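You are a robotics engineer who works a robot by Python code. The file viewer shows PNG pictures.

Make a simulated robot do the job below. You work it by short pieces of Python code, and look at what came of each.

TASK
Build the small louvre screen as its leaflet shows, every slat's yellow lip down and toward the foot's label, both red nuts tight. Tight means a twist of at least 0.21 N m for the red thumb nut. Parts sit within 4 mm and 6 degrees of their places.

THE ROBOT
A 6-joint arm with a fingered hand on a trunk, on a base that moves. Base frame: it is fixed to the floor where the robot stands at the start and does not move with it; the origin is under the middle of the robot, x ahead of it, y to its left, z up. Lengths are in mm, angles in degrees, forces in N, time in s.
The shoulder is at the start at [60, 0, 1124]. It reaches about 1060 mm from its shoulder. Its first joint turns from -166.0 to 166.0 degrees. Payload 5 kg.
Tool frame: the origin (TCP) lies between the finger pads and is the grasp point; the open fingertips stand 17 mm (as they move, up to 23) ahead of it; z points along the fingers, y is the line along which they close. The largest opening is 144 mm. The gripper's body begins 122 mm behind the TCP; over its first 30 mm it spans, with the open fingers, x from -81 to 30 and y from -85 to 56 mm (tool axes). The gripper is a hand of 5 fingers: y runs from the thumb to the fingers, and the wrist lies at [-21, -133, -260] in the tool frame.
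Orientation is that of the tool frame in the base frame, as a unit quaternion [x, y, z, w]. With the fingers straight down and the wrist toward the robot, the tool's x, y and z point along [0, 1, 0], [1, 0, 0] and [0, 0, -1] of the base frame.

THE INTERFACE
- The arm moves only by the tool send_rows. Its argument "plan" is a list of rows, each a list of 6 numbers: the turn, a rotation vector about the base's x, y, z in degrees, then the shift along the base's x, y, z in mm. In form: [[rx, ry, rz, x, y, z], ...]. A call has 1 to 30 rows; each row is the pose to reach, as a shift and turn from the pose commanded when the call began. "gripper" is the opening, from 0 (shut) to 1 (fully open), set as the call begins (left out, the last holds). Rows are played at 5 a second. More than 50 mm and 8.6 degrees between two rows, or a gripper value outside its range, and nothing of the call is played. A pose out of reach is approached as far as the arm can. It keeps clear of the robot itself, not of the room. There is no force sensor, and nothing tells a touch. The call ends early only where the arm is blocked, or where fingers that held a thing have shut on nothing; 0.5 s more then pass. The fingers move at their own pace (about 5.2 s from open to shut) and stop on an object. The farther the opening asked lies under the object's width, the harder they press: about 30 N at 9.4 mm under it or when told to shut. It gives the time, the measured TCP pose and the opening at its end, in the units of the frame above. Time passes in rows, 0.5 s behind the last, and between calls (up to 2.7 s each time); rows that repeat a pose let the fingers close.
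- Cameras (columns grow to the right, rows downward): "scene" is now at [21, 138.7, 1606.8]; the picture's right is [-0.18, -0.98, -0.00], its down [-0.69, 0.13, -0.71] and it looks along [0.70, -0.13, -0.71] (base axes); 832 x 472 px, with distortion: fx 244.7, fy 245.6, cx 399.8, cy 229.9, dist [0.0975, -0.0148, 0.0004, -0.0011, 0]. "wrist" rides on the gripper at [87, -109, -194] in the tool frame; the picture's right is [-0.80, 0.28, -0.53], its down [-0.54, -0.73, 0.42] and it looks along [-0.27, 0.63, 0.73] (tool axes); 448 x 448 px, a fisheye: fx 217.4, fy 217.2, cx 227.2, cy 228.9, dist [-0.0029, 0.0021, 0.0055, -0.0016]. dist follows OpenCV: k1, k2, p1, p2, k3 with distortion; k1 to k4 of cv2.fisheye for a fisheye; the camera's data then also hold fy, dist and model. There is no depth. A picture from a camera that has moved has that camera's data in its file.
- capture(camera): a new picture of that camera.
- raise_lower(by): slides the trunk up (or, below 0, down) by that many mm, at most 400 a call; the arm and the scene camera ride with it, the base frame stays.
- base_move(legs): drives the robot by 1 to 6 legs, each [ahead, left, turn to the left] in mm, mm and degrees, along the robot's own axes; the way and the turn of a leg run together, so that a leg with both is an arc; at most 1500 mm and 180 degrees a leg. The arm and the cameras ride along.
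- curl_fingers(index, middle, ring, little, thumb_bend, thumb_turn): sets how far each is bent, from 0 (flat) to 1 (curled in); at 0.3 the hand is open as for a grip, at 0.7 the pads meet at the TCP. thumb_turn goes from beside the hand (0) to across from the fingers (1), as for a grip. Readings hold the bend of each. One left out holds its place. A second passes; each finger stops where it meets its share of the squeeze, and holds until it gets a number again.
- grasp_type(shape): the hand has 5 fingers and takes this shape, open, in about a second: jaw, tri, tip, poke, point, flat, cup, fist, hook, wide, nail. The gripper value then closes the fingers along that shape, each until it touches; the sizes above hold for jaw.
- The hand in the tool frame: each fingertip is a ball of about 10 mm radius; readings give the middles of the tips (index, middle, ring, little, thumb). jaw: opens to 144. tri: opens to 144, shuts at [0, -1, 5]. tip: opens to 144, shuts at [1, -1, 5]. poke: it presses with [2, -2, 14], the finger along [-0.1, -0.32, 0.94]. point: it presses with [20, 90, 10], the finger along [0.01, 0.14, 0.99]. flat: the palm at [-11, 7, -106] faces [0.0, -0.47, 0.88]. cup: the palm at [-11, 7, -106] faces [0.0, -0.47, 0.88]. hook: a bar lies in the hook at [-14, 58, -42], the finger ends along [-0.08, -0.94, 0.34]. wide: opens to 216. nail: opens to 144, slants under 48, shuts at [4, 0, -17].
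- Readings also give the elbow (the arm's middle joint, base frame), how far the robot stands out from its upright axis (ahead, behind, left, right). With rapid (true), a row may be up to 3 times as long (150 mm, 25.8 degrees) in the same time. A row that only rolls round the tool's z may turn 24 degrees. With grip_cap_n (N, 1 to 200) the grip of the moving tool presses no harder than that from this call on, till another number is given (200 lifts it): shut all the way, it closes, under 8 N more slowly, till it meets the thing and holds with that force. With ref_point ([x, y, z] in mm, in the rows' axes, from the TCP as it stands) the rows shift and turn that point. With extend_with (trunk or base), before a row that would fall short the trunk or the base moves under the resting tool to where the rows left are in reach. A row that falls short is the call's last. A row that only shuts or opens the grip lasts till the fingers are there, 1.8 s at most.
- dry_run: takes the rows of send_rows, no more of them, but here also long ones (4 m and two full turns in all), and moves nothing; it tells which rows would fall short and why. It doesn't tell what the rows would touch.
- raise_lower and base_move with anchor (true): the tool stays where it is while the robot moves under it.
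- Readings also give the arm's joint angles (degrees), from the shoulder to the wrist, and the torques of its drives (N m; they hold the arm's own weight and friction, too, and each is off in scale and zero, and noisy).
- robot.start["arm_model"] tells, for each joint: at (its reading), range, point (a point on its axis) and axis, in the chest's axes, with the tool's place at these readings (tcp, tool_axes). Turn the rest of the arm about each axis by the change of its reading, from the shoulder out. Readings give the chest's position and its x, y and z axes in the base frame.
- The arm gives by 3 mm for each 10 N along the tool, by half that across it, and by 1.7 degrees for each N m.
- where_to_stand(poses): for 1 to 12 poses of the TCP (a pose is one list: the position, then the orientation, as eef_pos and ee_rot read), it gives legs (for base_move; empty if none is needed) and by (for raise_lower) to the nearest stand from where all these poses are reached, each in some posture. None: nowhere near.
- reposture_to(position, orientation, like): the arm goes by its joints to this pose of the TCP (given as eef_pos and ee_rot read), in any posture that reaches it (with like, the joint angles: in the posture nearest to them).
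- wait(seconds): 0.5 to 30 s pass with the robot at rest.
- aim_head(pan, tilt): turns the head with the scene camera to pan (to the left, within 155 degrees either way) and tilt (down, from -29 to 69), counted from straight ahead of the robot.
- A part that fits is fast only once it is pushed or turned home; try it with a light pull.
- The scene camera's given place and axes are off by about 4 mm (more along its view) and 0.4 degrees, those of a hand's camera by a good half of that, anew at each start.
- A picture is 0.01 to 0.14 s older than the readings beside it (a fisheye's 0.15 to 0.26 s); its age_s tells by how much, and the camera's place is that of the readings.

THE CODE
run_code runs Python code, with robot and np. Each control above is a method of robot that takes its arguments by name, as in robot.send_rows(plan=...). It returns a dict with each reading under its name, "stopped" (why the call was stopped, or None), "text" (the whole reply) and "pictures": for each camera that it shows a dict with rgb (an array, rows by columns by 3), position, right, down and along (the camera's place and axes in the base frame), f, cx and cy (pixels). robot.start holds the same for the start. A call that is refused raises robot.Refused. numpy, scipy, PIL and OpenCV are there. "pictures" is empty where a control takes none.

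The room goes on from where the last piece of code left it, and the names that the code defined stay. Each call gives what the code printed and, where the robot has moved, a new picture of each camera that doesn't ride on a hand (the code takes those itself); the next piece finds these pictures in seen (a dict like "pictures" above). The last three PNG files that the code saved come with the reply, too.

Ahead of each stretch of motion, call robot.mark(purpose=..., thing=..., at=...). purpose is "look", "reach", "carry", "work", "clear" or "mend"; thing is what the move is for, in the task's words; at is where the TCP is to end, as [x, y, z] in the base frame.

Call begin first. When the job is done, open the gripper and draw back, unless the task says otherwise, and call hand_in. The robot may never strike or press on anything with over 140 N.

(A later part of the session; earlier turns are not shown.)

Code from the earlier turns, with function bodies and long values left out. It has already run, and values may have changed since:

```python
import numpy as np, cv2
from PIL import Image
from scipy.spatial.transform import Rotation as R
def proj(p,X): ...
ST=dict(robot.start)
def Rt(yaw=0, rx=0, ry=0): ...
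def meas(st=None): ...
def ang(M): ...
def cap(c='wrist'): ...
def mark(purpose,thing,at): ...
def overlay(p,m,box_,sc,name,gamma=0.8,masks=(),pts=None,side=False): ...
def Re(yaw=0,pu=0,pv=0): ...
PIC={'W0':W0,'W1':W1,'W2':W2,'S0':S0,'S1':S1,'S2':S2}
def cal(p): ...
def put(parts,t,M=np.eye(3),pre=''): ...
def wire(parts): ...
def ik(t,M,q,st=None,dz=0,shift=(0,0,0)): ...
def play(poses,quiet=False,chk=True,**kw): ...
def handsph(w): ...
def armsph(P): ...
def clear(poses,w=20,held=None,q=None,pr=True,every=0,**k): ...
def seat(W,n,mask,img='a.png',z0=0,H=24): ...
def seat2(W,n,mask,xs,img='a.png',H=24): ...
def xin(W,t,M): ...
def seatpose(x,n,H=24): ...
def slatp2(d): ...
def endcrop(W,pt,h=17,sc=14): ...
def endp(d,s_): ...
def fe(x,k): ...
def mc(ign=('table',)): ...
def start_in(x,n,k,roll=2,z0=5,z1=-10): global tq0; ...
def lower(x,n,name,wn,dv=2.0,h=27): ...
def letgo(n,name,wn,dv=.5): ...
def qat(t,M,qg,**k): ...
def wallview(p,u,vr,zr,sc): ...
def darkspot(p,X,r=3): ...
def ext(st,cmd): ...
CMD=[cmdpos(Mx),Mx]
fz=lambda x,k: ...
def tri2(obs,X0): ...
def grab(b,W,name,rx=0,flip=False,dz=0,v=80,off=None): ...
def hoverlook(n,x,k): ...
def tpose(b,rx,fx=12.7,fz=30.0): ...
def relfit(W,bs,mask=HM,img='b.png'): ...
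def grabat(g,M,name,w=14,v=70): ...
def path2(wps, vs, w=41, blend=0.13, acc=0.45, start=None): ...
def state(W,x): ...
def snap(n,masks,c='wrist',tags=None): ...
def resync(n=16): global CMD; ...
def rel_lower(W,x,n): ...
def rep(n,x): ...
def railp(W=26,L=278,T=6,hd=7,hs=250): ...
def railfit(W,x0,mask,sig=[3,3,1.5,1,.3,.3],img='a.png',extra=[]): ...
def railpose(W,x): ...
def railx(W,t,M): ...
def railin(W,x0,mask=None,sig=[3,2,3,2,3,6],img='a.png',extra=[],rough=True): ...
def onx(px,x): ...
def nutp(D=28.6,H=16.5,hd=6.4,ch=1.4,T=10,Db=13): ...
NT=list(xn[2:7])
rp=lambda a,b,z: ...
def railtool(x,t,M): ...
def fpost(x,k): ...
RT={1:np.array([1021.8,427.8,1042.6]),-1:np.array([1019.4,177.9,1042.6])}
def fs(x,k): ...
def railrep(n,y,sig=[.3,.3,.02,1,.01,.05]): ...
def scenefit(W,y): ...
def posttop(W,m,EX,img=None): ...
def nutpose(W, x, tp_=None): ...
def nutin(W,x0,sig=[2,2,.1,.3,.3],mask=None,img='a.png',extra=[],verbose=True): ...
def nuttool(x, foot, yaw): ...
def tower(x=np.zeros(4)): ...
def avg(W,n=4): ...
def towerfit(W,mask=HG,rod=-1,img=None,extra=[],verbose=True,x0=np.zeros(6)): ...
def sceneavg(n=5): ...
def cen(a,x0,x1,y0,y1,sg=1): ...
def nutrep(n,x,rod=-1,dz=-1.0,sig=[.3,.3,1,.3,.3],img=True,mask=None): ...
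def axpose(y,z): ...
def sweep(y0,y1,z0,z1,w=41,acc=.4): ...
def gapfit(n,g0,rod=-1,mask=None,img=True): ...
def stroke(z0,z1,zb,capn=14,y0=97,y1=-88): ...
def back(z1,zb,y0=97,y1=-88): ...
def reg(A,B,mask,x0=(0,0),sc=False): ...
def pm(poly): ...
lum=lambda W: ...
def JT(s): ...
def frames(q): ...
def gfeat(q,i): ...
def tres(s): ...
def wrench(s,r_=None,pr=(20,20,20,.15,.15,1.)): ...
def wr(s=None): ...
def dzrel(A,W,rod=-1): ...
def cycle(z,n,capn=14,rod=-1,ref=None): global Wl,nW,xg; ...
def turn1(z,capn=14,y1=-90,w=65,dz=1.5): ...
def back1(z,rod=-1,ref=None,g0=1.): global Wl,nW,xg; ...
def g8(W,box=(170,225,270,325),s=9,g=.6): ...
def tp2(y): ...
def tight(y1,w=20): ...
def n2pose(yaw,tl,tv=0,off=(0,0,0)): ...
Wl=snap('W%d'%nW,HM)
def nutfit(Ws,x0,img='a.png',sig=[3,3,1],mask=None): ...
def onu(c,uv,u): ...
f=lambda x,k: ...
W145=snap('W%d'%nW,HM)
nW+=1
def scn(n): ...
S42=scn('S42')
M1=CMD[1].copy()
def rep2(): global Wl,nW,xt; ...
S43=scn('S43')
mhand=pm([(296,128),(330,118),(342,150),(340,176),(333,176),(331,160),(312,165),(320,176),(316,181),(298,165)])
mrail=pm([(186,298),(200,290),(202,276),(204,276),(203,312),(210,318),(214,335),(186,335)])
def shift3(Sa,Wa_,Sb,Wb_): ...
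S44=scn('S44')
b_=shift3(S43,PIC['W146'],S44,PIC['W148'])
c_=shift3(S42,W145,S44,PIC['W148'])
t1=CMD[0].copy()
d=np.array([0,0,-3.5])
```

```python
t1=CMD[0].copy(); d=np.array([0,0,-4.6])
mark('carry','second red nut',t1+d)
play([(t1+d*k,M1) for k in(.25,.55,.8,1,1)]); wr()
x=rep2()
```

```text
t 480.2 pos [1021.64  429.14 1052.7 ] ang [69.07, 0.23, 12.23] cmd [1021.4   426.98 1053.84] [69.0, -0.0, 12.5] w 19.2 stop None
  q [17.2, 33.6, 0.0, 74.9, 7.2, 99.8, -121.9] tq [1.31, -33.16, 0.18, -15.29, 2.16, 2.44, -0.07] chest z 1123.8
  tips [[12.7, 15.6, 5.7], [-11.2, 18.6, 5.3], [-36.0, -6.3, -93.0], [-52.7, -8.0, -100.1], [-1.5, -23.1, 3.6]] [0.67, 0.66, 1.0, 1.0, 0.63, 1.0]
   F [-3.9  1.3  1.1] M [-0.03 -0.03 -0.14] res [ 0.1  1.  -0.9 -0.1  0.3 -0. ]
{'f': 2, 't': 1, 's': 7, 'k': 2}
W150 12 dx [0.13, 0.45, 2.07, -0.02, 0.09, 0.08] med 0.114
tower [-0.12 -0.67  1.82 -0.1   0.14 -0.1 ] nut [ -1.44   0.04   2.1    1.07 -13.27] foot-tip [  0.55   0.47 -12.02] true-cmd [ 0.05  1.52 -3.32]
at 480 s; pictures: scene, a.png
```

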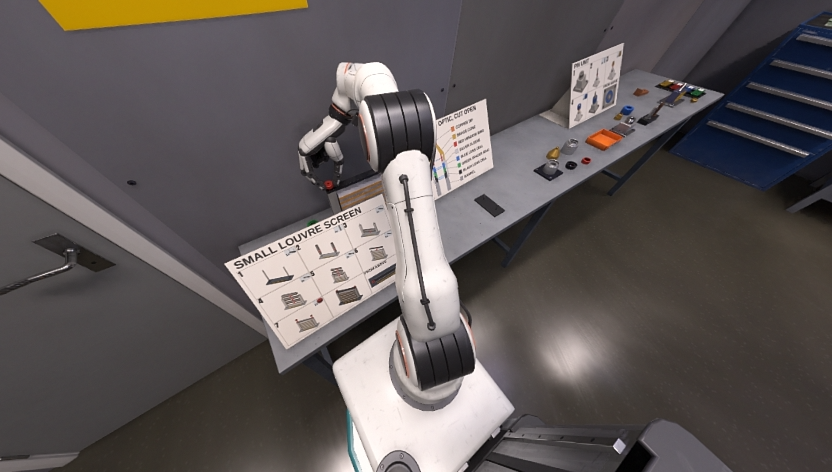

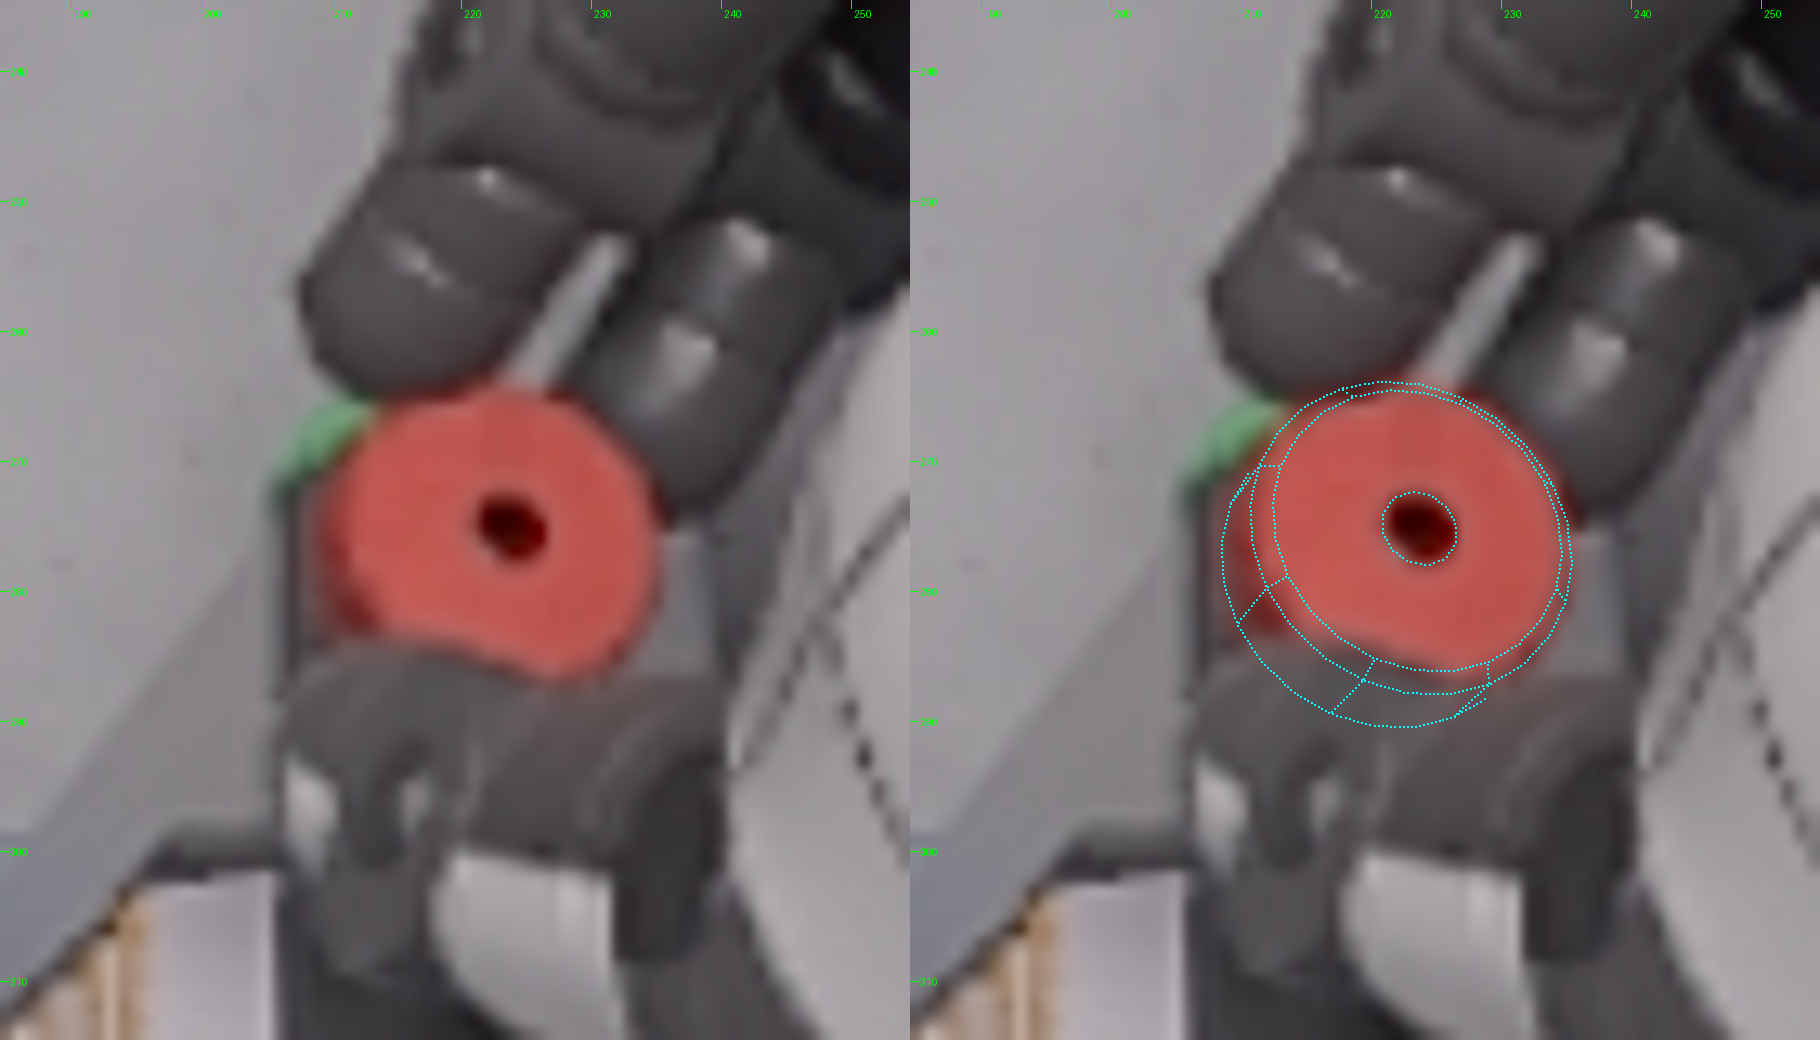

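```python
S45=scn('S45')
b_=shift3(S43,PIC['W146'],S45,Wl); c_=shift3(S44,PIC['W148'],S45,Wl); print(np.array([-1.6,1.16,-1.0])+b_,np.array([-.1,-.5,-1.5])+c_)
ft=np.r_[RT[1][:2],1028.4+5]
overlay(cal(S45),wire(put(nutp(*NT),ft,Re(0),'N')+tower()),(310,168,345,203),24,'b.png',gamma=.7,side=True)
print(lum(S45)[180:187,324:332].round().astype(int),[proj(cal(S45),np.r_[RT[1][:2],1046+g]) for g in(3,5,7)])
```

```text
S45 163 dx [-0.35, -0.13, -0.16, -0.02, 0.04, -0.01] med 0.043
shift [  1.62  -0.49 -11.38] cmd [ 1.  -1.  -6.7] res [ 0.02  0.   -0.01  0.02]
shift [  0.21   1.09 -11.58] cmd [ 0.   0.  -8.1] res [-0.09 -0.01  0.03 -0.06]
[  0.02   0.67 -12.38] [  0.11   0.59 -13.08]
[[ 45  43  45  51  53  55  48  42]
 [ 40  52  65  71  72  73  68  64]
 [ 45  66  70  67  66  69  69  73]
 [ 55  61  66  43  34  59  70  74]
 [ 47  61  67  62  63  71  70  73]
 [ 47  46  64  65  67  74  89  64]
 [ 49  45  64  87 100  93  68  46]] [array([327.67, 183.24]), array([327.52, 182.77]), array([327.37, 182.29])]
at 480 s; pictures: b.png
```

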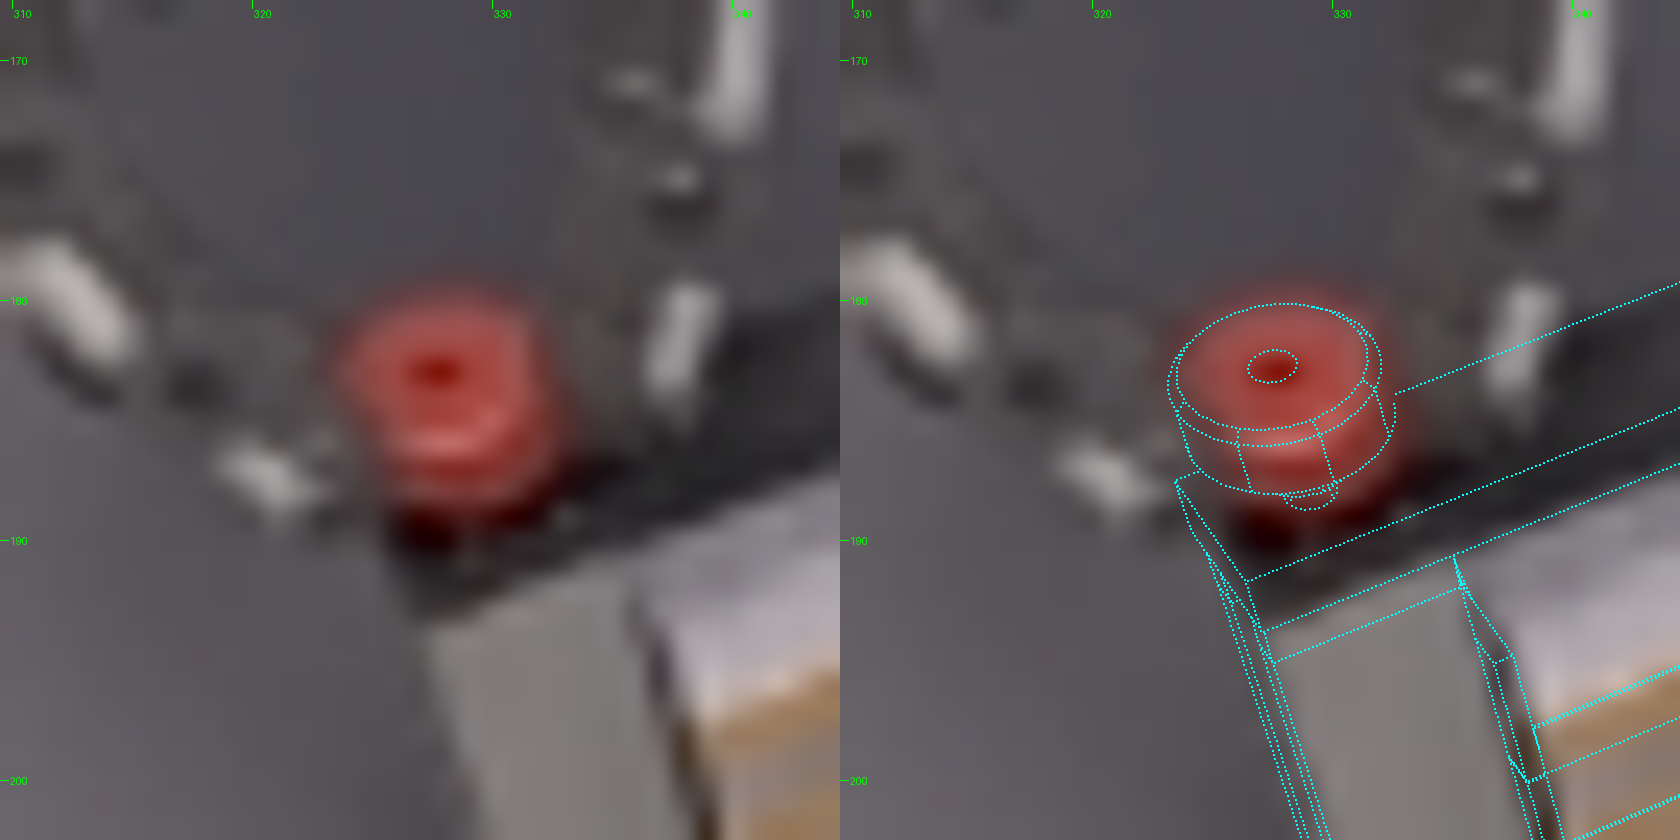

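```python
NC3=np.array([-.8,0.,2.1]); TL3=Rt(69).T@M1; C3=CMD[0]+M1@NC3; print(C3)
CY3={69:C3+[.9,-.4,0],0:C3+[1.2,0,-1.2],-100:C3+[1.7,.3,-1.8]}
def ax3(y):
    ks=sorted(CY3); c=np.array([np.interp(y,ks,[CY3[k][i] for k in ks]) for i in range(3)]); M=Rt(y)@TL3; return c-M@NC3,M
def prof(T,acc=.5):
    ta=min(acc,T); Tt=T+ta; n=int(np.ceil(Tt*5)); x=np.arange(1,n+1)/n*Tt
    return np.where(x<ta,x*x/2/ta,np.where(x>Tt-ta,T-(Tt-x)**2/2/ta,x-ta/2))/T
ps=[ax3(69-79*k) for k in prof(79/38)]
mark('work','second red nut',ax3(-100)[0])
play(ps+[ps[-1]]); wr()
x=rep2()
```

```text
[1021.7   426.86 1051.62]
t 483.2 pos [1022.47  428.74 1052.3 ] ang [-9.91, -0.17, 12.42] cmd [1023.01  427.21 1052.58] [-10.0, -0.0, 12.5] w 19.2 stop None
  q [11.5, 4.8, 0.0, 115.2, 19.8, 28.8, -26.1] tq [0.74, -23.36, 0.17, -19.45, 0.94, -1.29, -0.1] chest z 1124.0
  tips [[12.7, 15.6, 5.7], [-11.2, 18.6, 5.3], [-36.0, -6.3, -93.0], [-52.7, -8.0, -100.1], [1.0, -23.1, 3.7]] [0.66, 0.66, 1.0, 1.0, 0.63, 1.0]
   F [-0.4  2.1  1.9] M [-0.01  0.05 -0.19] res [ 0.2 -0.5  0.8  0.6 -0.3 -0.2]
{'f': 2, 't': 1, 'h': 1, 'c': 1, 's': 14, 'k': 2}
W151 21 dx [0.3, 0.59, 0.97, 0.02, -0.19, -0.1] med 0.063
tower [-0.82  0.21  0.65 -0.07 -0.11 -0.31] nut [ -1.01  -0.56   2.1   -1.38 -12.01] foot-tip [  0.41  -0.16 -11.13] true-cmd [-0.32  0.78 -1.26]
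at 483 s; pictures: scene, a.png
```

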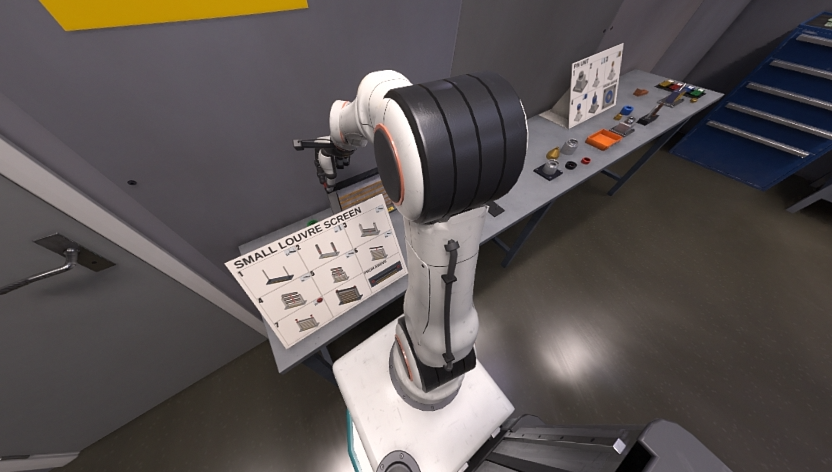

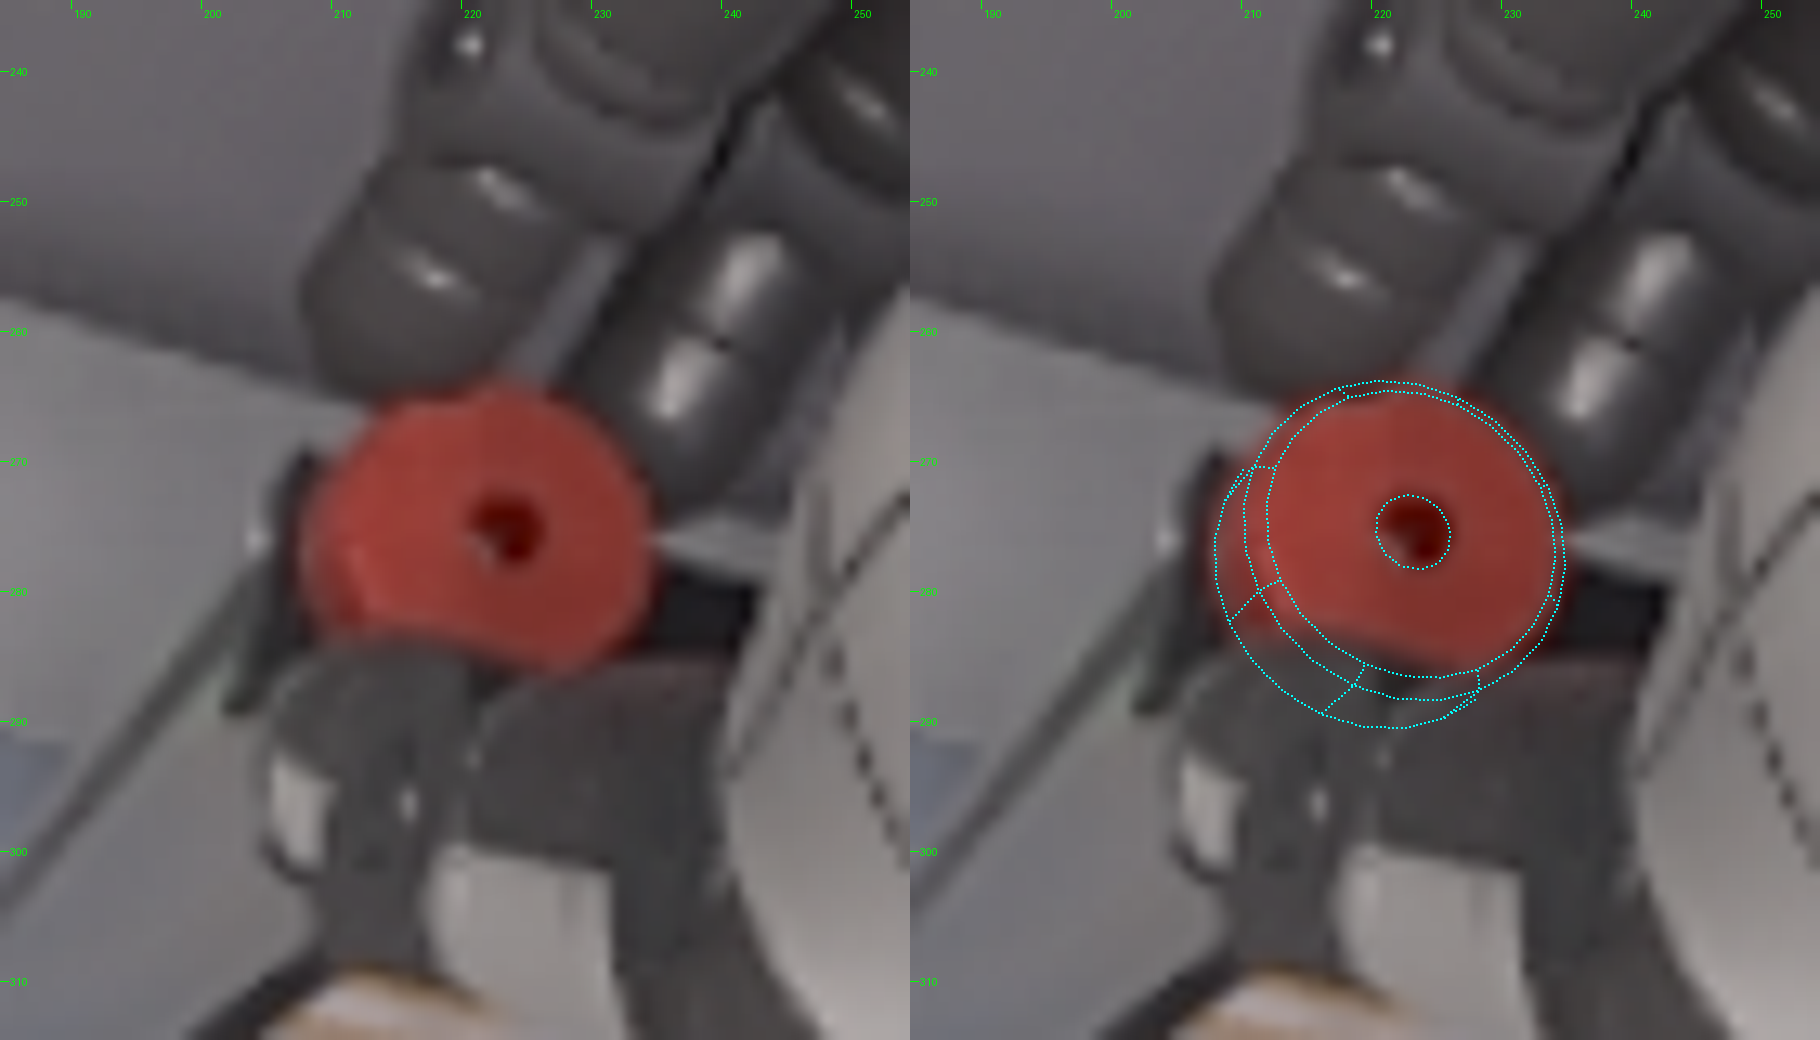

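```python
CY3[0]=C3+[1.2,-.1,-1.2]; CY3[-100]=C3+[1.7,0,-2.2]
ps=[ax3(-10-98*k) for k in prof(98/39)]
clear(ps,20,pr=True)
t,M=ps[-1]; H=handsph(20); e=((H[:,:3]@M.T+t)[:,0]+H[:,3]).max(); print(e); assert e<1140
play(ps); wr(); print(ext(ST,CMD))
Wt=avg(cap(),3); Image.fromarray(g8(Wt)).save('a.png')
```

```text
16 rows;  clear {('hand', 'postL'): (17, 15), ('hand', 'rodL'): (5, 3), ('hand', 'stack'): (19, 13), ('hand', 'rail'): (5, 15), ('hand', 'wall'): (23, 15)} 
  qmin [-11.48   2.36  92.53 -66.64  24.2  -23.24] qmax [ 11.57  22.13 118.07  18.26  94.18 107.57] qend [-11.48  22.13  92.53 -66.64  94.18 107.57] maxstep [ 2.64  2.82  3.8  17.29  7.16 23.49]
1129.4576969964796
t 486.7 pos [1022.88  428.75 1052.2 ] ang [-108.01, -0.35, 12.56] cmd [1023.71  426.76 1051.64] [-108.0, -0.0, 12.5] w 18.5 stop None
  q [-12.0, 22.2, 0.0, 92.4, -67.1, 94.8, 107.7] tq [0.14, -27.69, 0.37, -17.66, -2.19, -0.63, -0.3] chest z 1124.0
  tips [[12.7, 15.6, 5.7], [-11.2, 18.6, 5.3], [-36.0, -6.3, -93.0], [-52.7, -8.0, -100.1], [1.1, -21.8, 3.7]] [0.66, 0.65, 1.0, 1.0, 0.64, 1.0]
   F [2.  3.  1.1] M [-0.    0.04 -0.12] res [-0.  -0.7  0.9  0.  -0.3  0.1]
(np.float64(1117.3), np.float64(1129.5), np.float64(1048.7))
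at 487 s; pictures: scene, a.png
```

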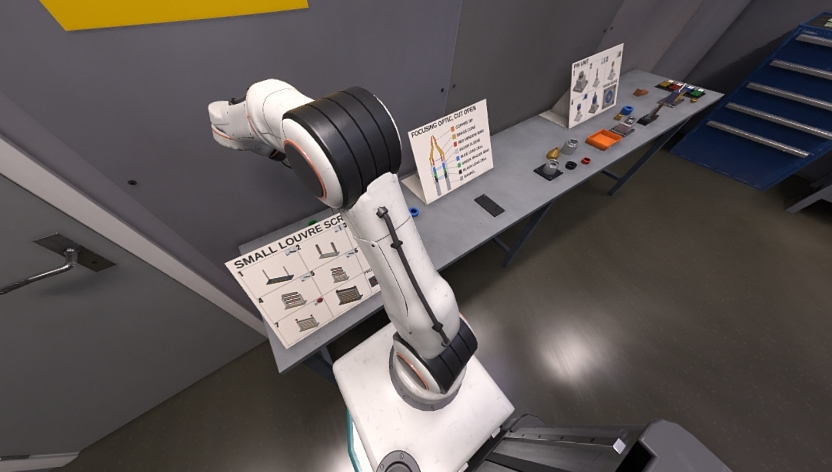

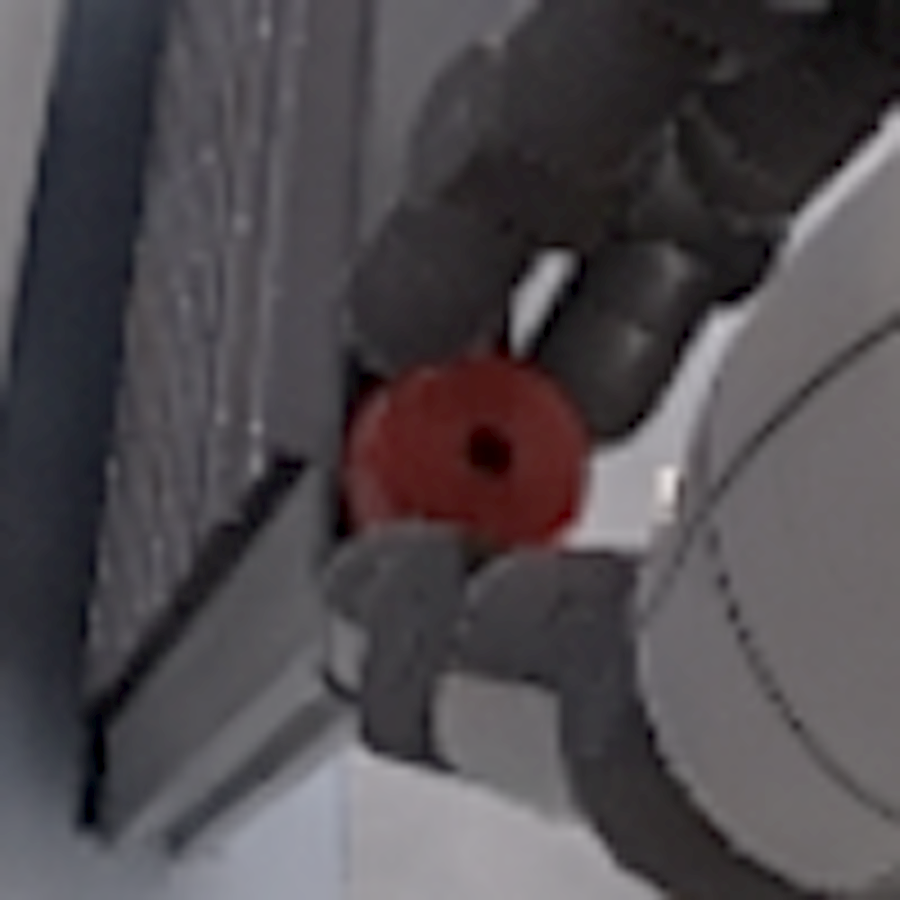

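```python
CY={97:[1021.4,426.8],0:[1022.7,427.0],-88:[1024.2,427.0]}
from scipy.spatial.transform import Slerp
ps=[ax3(-108)]*2
for k in prof(205/39,.6):
    y=-108+205*k; b=np.clip((y+105)/80,0,1); b=b*b*(3-2*b); ta,Ma=ax3(y); tb,Mb=axpose(y,1051.3)
    if y<-20: ps.append((ta*(1-b)+tb*b,Slerp([0,1],R.from_matrix([Ma,Mb]))(b).as_matrix())); yl=y
    else: break
y=yl; st_=7.8
while y<97-1e-6:
    st_=min(st_+2.5 if y>-20 else st_,15,max(np.sqrt(2*5*(97-y))-2.5,1.5)); y=min(97,y+st_); ps.append(axpose(y,1051.3))
ps.append(ps[-1])
q=clear(ps,36); _,_,P=ik(*ps[-1],q); a=armsph(P); e=(a[:,0]+a[:,3]).max(); print(e,[round(ang(M)[0],1) for t,M in ps]); assert e<1116
play(ps,gripper=36/144); wr(); print(ext(ST,CMD))
NT[0]=28.5
W152,xg=gapfit('W%d'%nW,3.,rod=1); nW+=1
```

```text
27 rows;  clear {('hand', 'wall'): (23, 0), ('hand', 'postL'): (19, 0), ('hand', 'rodL'): (13, 23), ('hand', 'stack'): (19, 0), ('hand', 'rail'): (5, 5), ('arm', 'wall'): (37, 25)} 
  qmin [ -11.44    4.13   72.19  -66.62   28.46 -153.11] qmax [ 17.55  34.62 114.51  26.25 108.87 107.57] qend [  15.67   34.62   72.19   -1.19  108.87 -153.11] maxstep [ 3.64  5.54  7.91 19.43 13.47 32.2 ]
1114.2453182789836 [np.float64(-108.0), np.float64(-108.0), np.float64(-106.8), np.float64(-103.0), np.float64(-96.9), np.float64(-89.2), np.float64(-81.6), np.float64(-74.0), np.float64(-66.4), np.float64(-58.8), np.float64(-51.2), np.float64(-43.6), np.float64(-36.0), np.float64(-28.3), np.float64(-20.7), np.float64(-12.9), np.float64(-2.6), np.float64(10.2), np.float64(25.2), np.float64(40.2), np.float64(55.2), np.float64(70.2), np.float64(84.1), np.float64(92.9), np.float64(96.8), np.float64(97.0), np.float64(97.0)]
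t 493.6 pos [1019.62  423.94 1051.3 ] ang [96.74, 0.0, 0.0] cmd [1019.61  424.16 1051.3 ] [97.0, 0.0, 0.0] w 34.6 stop None
  q [15.4, 34.4, 0.0, 72.5, -0.8, 108.4, -152.5] tq [2.0, -31.7, 0.44, -16.09, 1.93, 1.65, -0.2] chest z 1124.2
  tips [[13.5, 28.9, 5.5], [-11.2, 27.5, 5.9], [-34.8, -10.2, -78.8], [-50.4, -12.1, -88.0], [-1.2, -28.9, 4.3]] [0.59, 0.6, 0.95, 0.96, 0.6, 1.0]
   F [ 0.1  0.1 -0.7] M [ 0.03 -0.   -0.1 ] res [-0.2 -0.1 -0.  -0.1 -0.1  0. ]
(np.float64(1123.3), np.float64(1096.4), np.float64(1114.2))
{'f': 2, 't': 1, 's': 5, 'k': 1}
W152 9 dx [0.22, 0.65, 0.46, -0.01, 0.2, 0.02] med 0.122
  frame [1.11 0.04] GAP 2.6 [-0.05  0.02] [0.475] nut top in tool [-3.25  2.94  2.59] pic-cmd [ 0.36  0.4  -0.14]
at 494 s; pictures: scene, a.png
```

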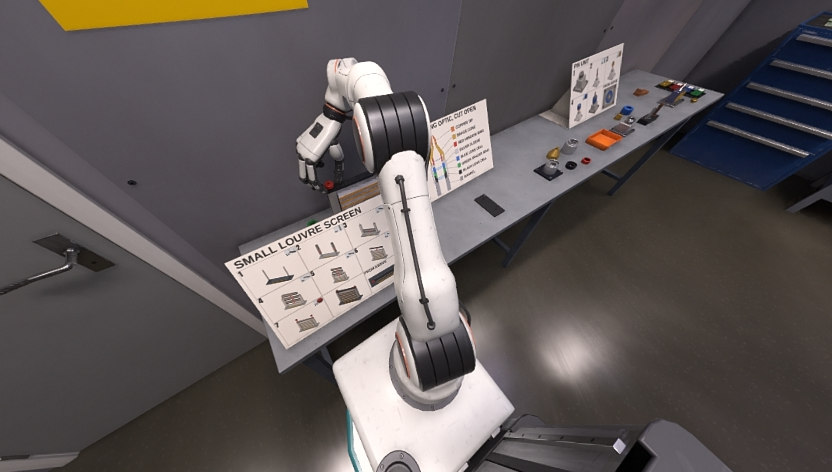

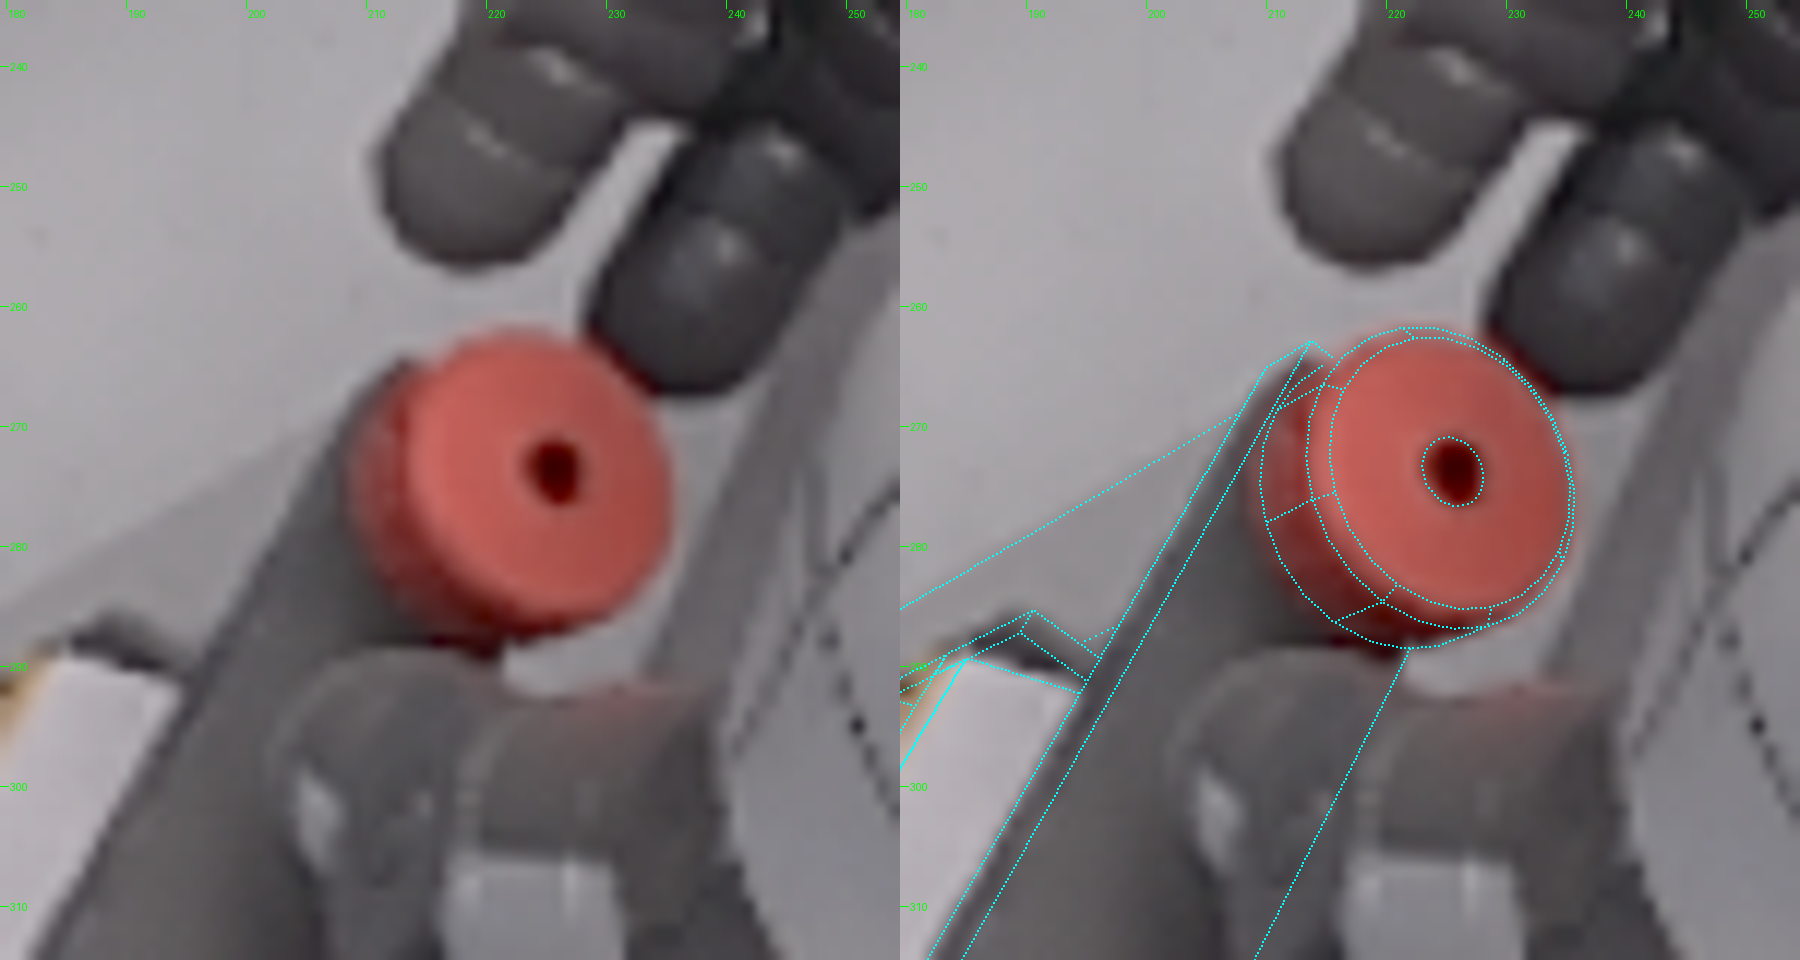

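```python
CY={97:[1022.3,427.2],0:[1023.0,427.0],-88:[1024.3,426.8]}
mr=pm([(182,281),(196,281),(203,268),(207,268),(205,284),(199,300),(184,305),(180,295)])
mark('work','second red nut',axpose(-90,1049)[0])
x=turn1(1050.8)
if x[5]>-.2 and np.linalg.norm(x[:3])<7: back1(1050.4,rod=1,ref=W152,g0=2.)
```

```text
shut 17.8 [[13.2, 18.0, 5.9], [-12.5, 24.1, 4.5], [-0.1, -20.8, 5.2]]
   F [-0.1 -0.5 -0.4] M [ 0.02 -0.01  0.06] res [-0.2 -0.  -0.1 -0.1 -0.   0. ]
end  17.9 [[11.9, 16.5, 4.7], [-11.5, 21.8, 5.9], [-1.2, -19.6, 3.5]] [-90.06  -0.1    0.13]
   F [-2.3  1.5 -1.2] M [-0.02 -0.01  0.  ] res [ 0.2  0.1 -0.3  0.1  0.  -0.1]
{'f': 2, 't': 1, 's': 5, 'k': 1}
W153 9 dx [-0.28, 0.58, 1.48, -0.1, 0.18, 0.1] med 0.065
  frame [ 1.4 -0.1] GAP 2.33 [-0.07 -0.02] [0.461] nut top in tool [-1.11  2.3   1.89] pic-cmd [ 1.8   0.69 -0.21]
hole [-1.42 -0.67] rail [-1.5  -0.63] rim [-1.4  -0.33] par [ 0.03 -0.  ] dz hole 0.11 rim -0.13
at 504 s; pictures: scene, a.png
```

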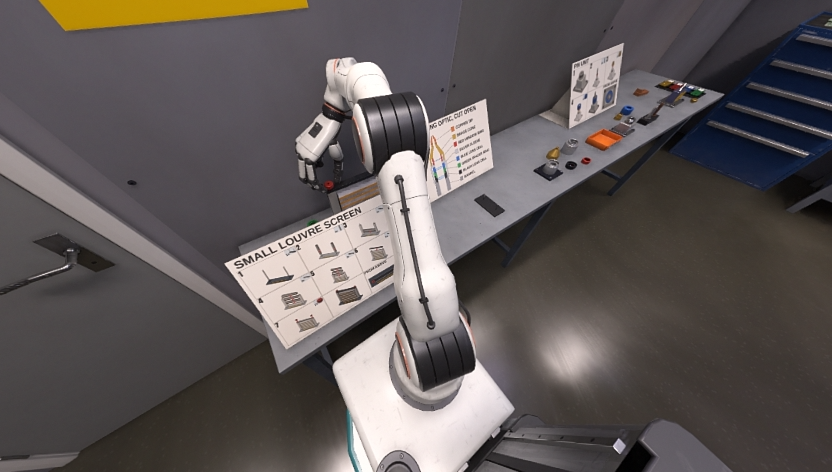

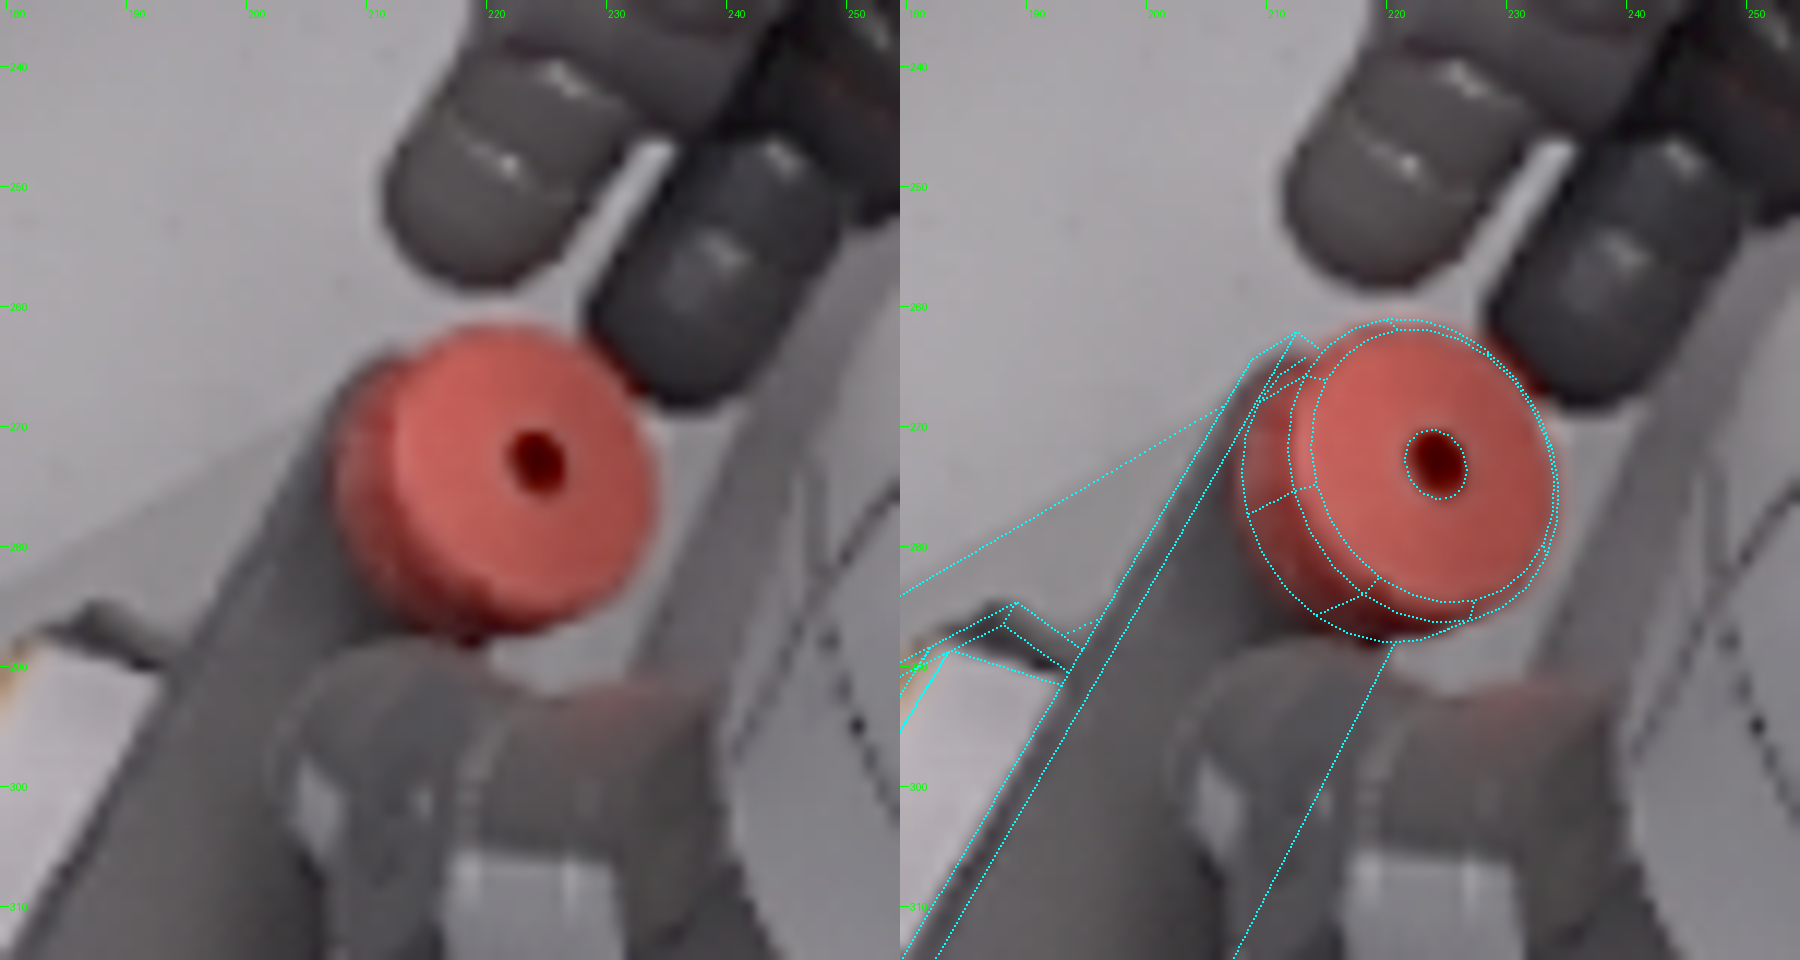

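```python
CY={97:[1022.0,427.2],0:[1023.0,427.0],-88:[1024.7,426.6]}
x=turn1(1050.4,dz=1.8)
if x[5]>-.2 and np.linalg.norm(x[:3])<7: back1(1050.1,rod=1,ref=W152,g0=2.)
```

```text
shut 20.4 [[12.0, 19.0, 5.5], [-14.0, 20.0, 5.7], [0.4, -21.4, 4.9]]
   F [-0.5 -0.6  0.2] M [-0.07  0.01  0.06] res [ 0.6  0.3  0.1  0.2  0.1 -0.1]
end  20.4 [[11.9, 16.5, 5.5], [-12.6, 21.5, 6.3], [-0.5, -20.5, 4.1]] [-90.06  -0.2    0.26]
   F [ 4.9  1.4 -0.5] M [0.03 0.02 0.01] res [-0.3 -0.3  0.5 -0.2 -0.1  0.1]
{'f': 2, 't': 1, 's': 5, 'k': 1}
W154 9 dx [-0.86, 0.08, 1.75, -0.21, 0.11, 0.25] med 0.089
  frame [ 1.66 -0.87] GAP 1.25 [ 0.04 -0.03] [0.46] nut top in tool [-2.48  2.68  2.67] pic-cmd [ 1.15 -0.62 -0.19]
hole [-0.71  0.07] rail [-0.27 -0.43] rim [-0.4  -0.08] par [-0.   -0.09] dz hole -1.19 rim -0.57
at 515 s; pictures: scene, a.png
```

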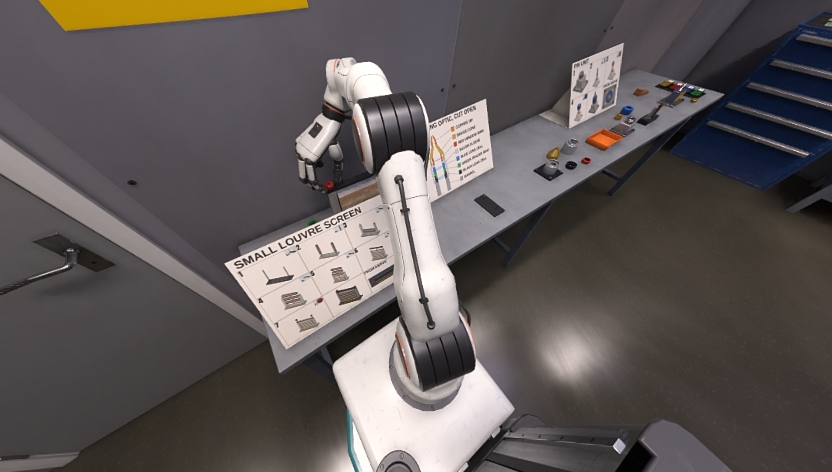

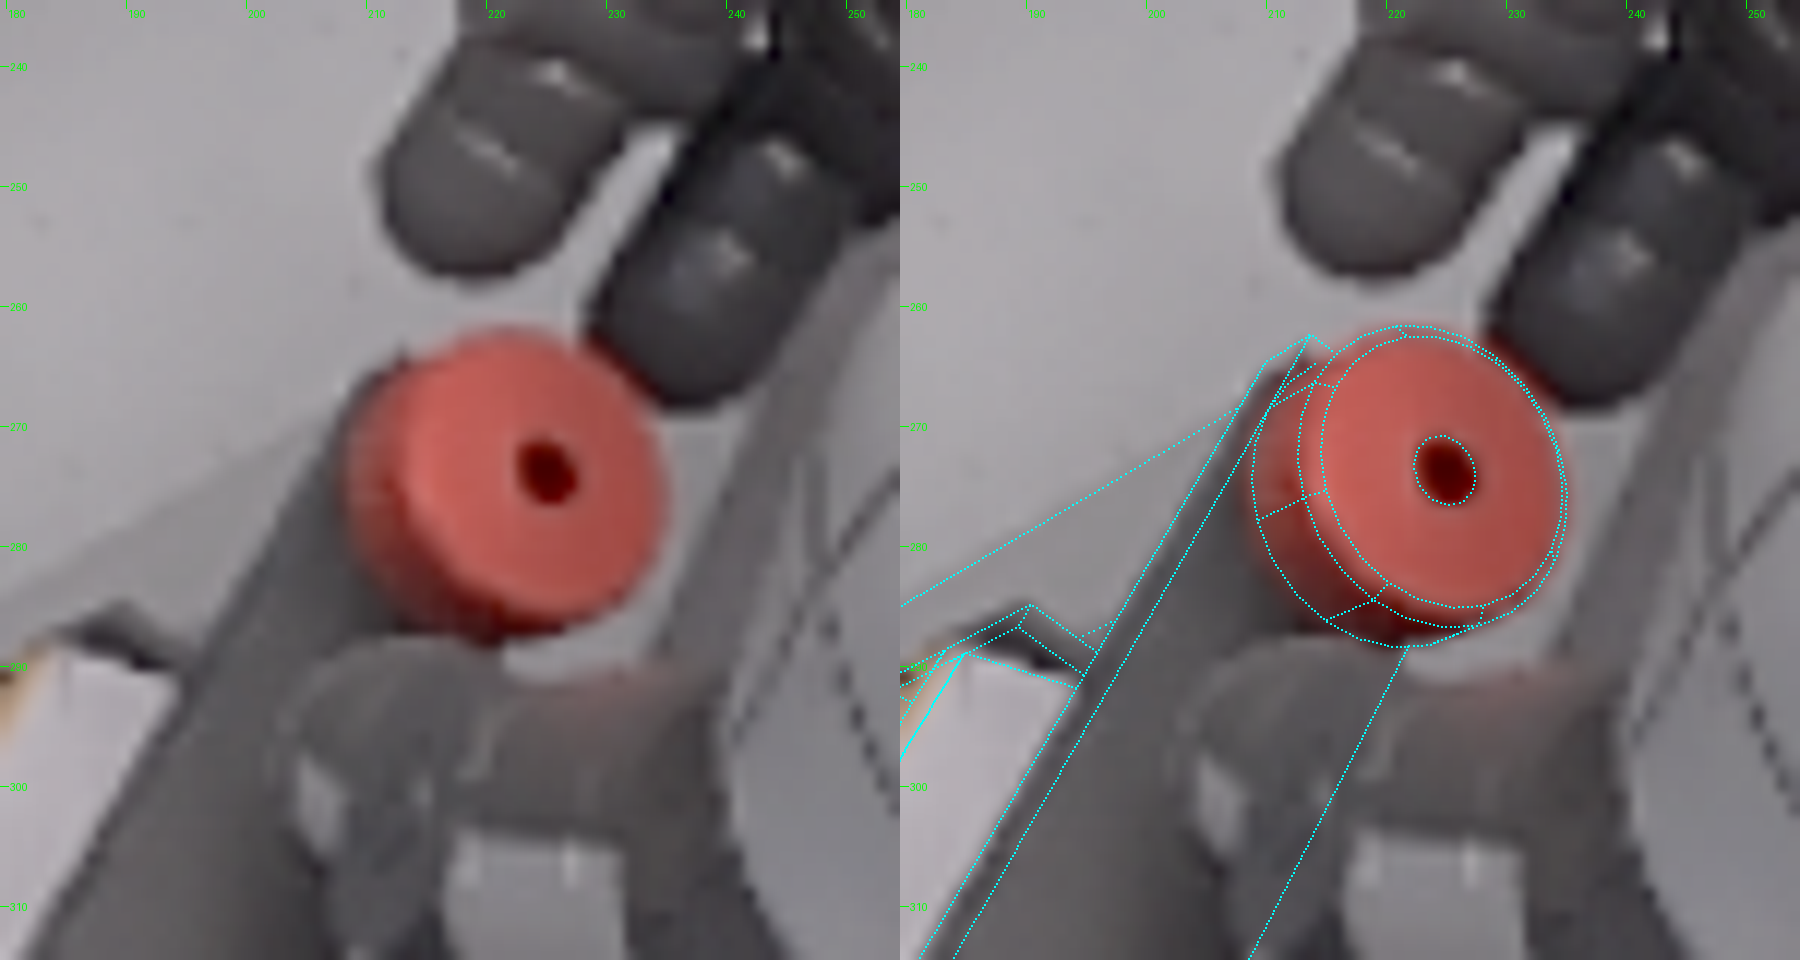

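```python
CY={97:[1022.0,427.2],0:[1023.0,427.0],-88:[1024.2,426.6]}
def twist():
    x=wr(); lag=R.from_matrix(meas()[1]@CMD[1].T).as_rotvec(degrees=True)[2]; F=np.array(ST['fingertips'])[[0,1,4]]
    print('   yaw',round(ang(CMD[1])[0]),'lag',round(lag,2),'w',ST['width'],F.tolist()); return x,.5*(-x[5]-.03)+.5*(lag+.08)/1.7,F
def turn2(z,stops=(0,-90),dz=1.6):
    play([axpose(97,z)]*2,quiet=True,gripper=0,grip_cap_n=14); twist(); y0=97
    for y1 in stops:
        play(sweep(y0,y1,z-dz*(97-y0)/187,z-dz*(97-y1)/187,w=60,acc=.4),quiet=True); x,tw,F=twist(); y0=y1
        if tw>.15 or np.linalg.norm(x[:3])>7 or F[0,1]<13 or F[2,0]<-3: print('STOP',tw); return True
    return False
if not turn2(1050.1): back1(1049.8,rod=1,ref=W152,g0=1.)
```

```text
F [-0.8  0.3  0.8] M [-0.02 -0.   -0.  ] res [ 0.2  0.3 -0.2  0.   0.1 -0. ]
   yaw 97 lag 0.2 w 18.6 [[12.6, 18.1, 5.2], [-11.9, 21.1, 6.0], [0.0, -20.0, 5.0]]
   F [0.5 1.5 0.7] M [ 0.04 -0.03  0.09] res [-0.4  0.4 -0.6 -0.7  0.2  0.2]
   yaw 0 lag -0.21 w 16.6 [[11.7, 18.5, 6.6], [-12.1, 20.2, 6.3], [-0.5, -20.2, 4.2]]
   F [ 5.3  1.  -4.3] M [ 0.05  0.03 -0.09] res [-0.5 -0.3  0.7 -0.3 -0.1  0.2]
   yaw -90 lag -0.17 w 15.6 [[12.1, 17.2, 6.7], [-12.1, 20.2, 6.3], [-0.5, -20.2, 4.2]]
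{'f': 2, 't': 1, 's': 5, 'k': 1}
W155 9 dx [-0.24, 0.61, 1.81, -0.34, -0.0, 0.08] med 0.085
  frame [ 1.35 -0.26] GAP 0.86 [-0.06 -0.  ] [0.443] nut top in tool [-3.08  1.93  0.97] pic-cmd [ 0.05  0.7  -1.99]
hole [0.42 0.38] rail [ 0.64 -0.02] rim [0.31 0.5 ] par [0.32 0.04] dz hole -1.15 rim -1.41
at 527 s; pictures: scene, a.png
```

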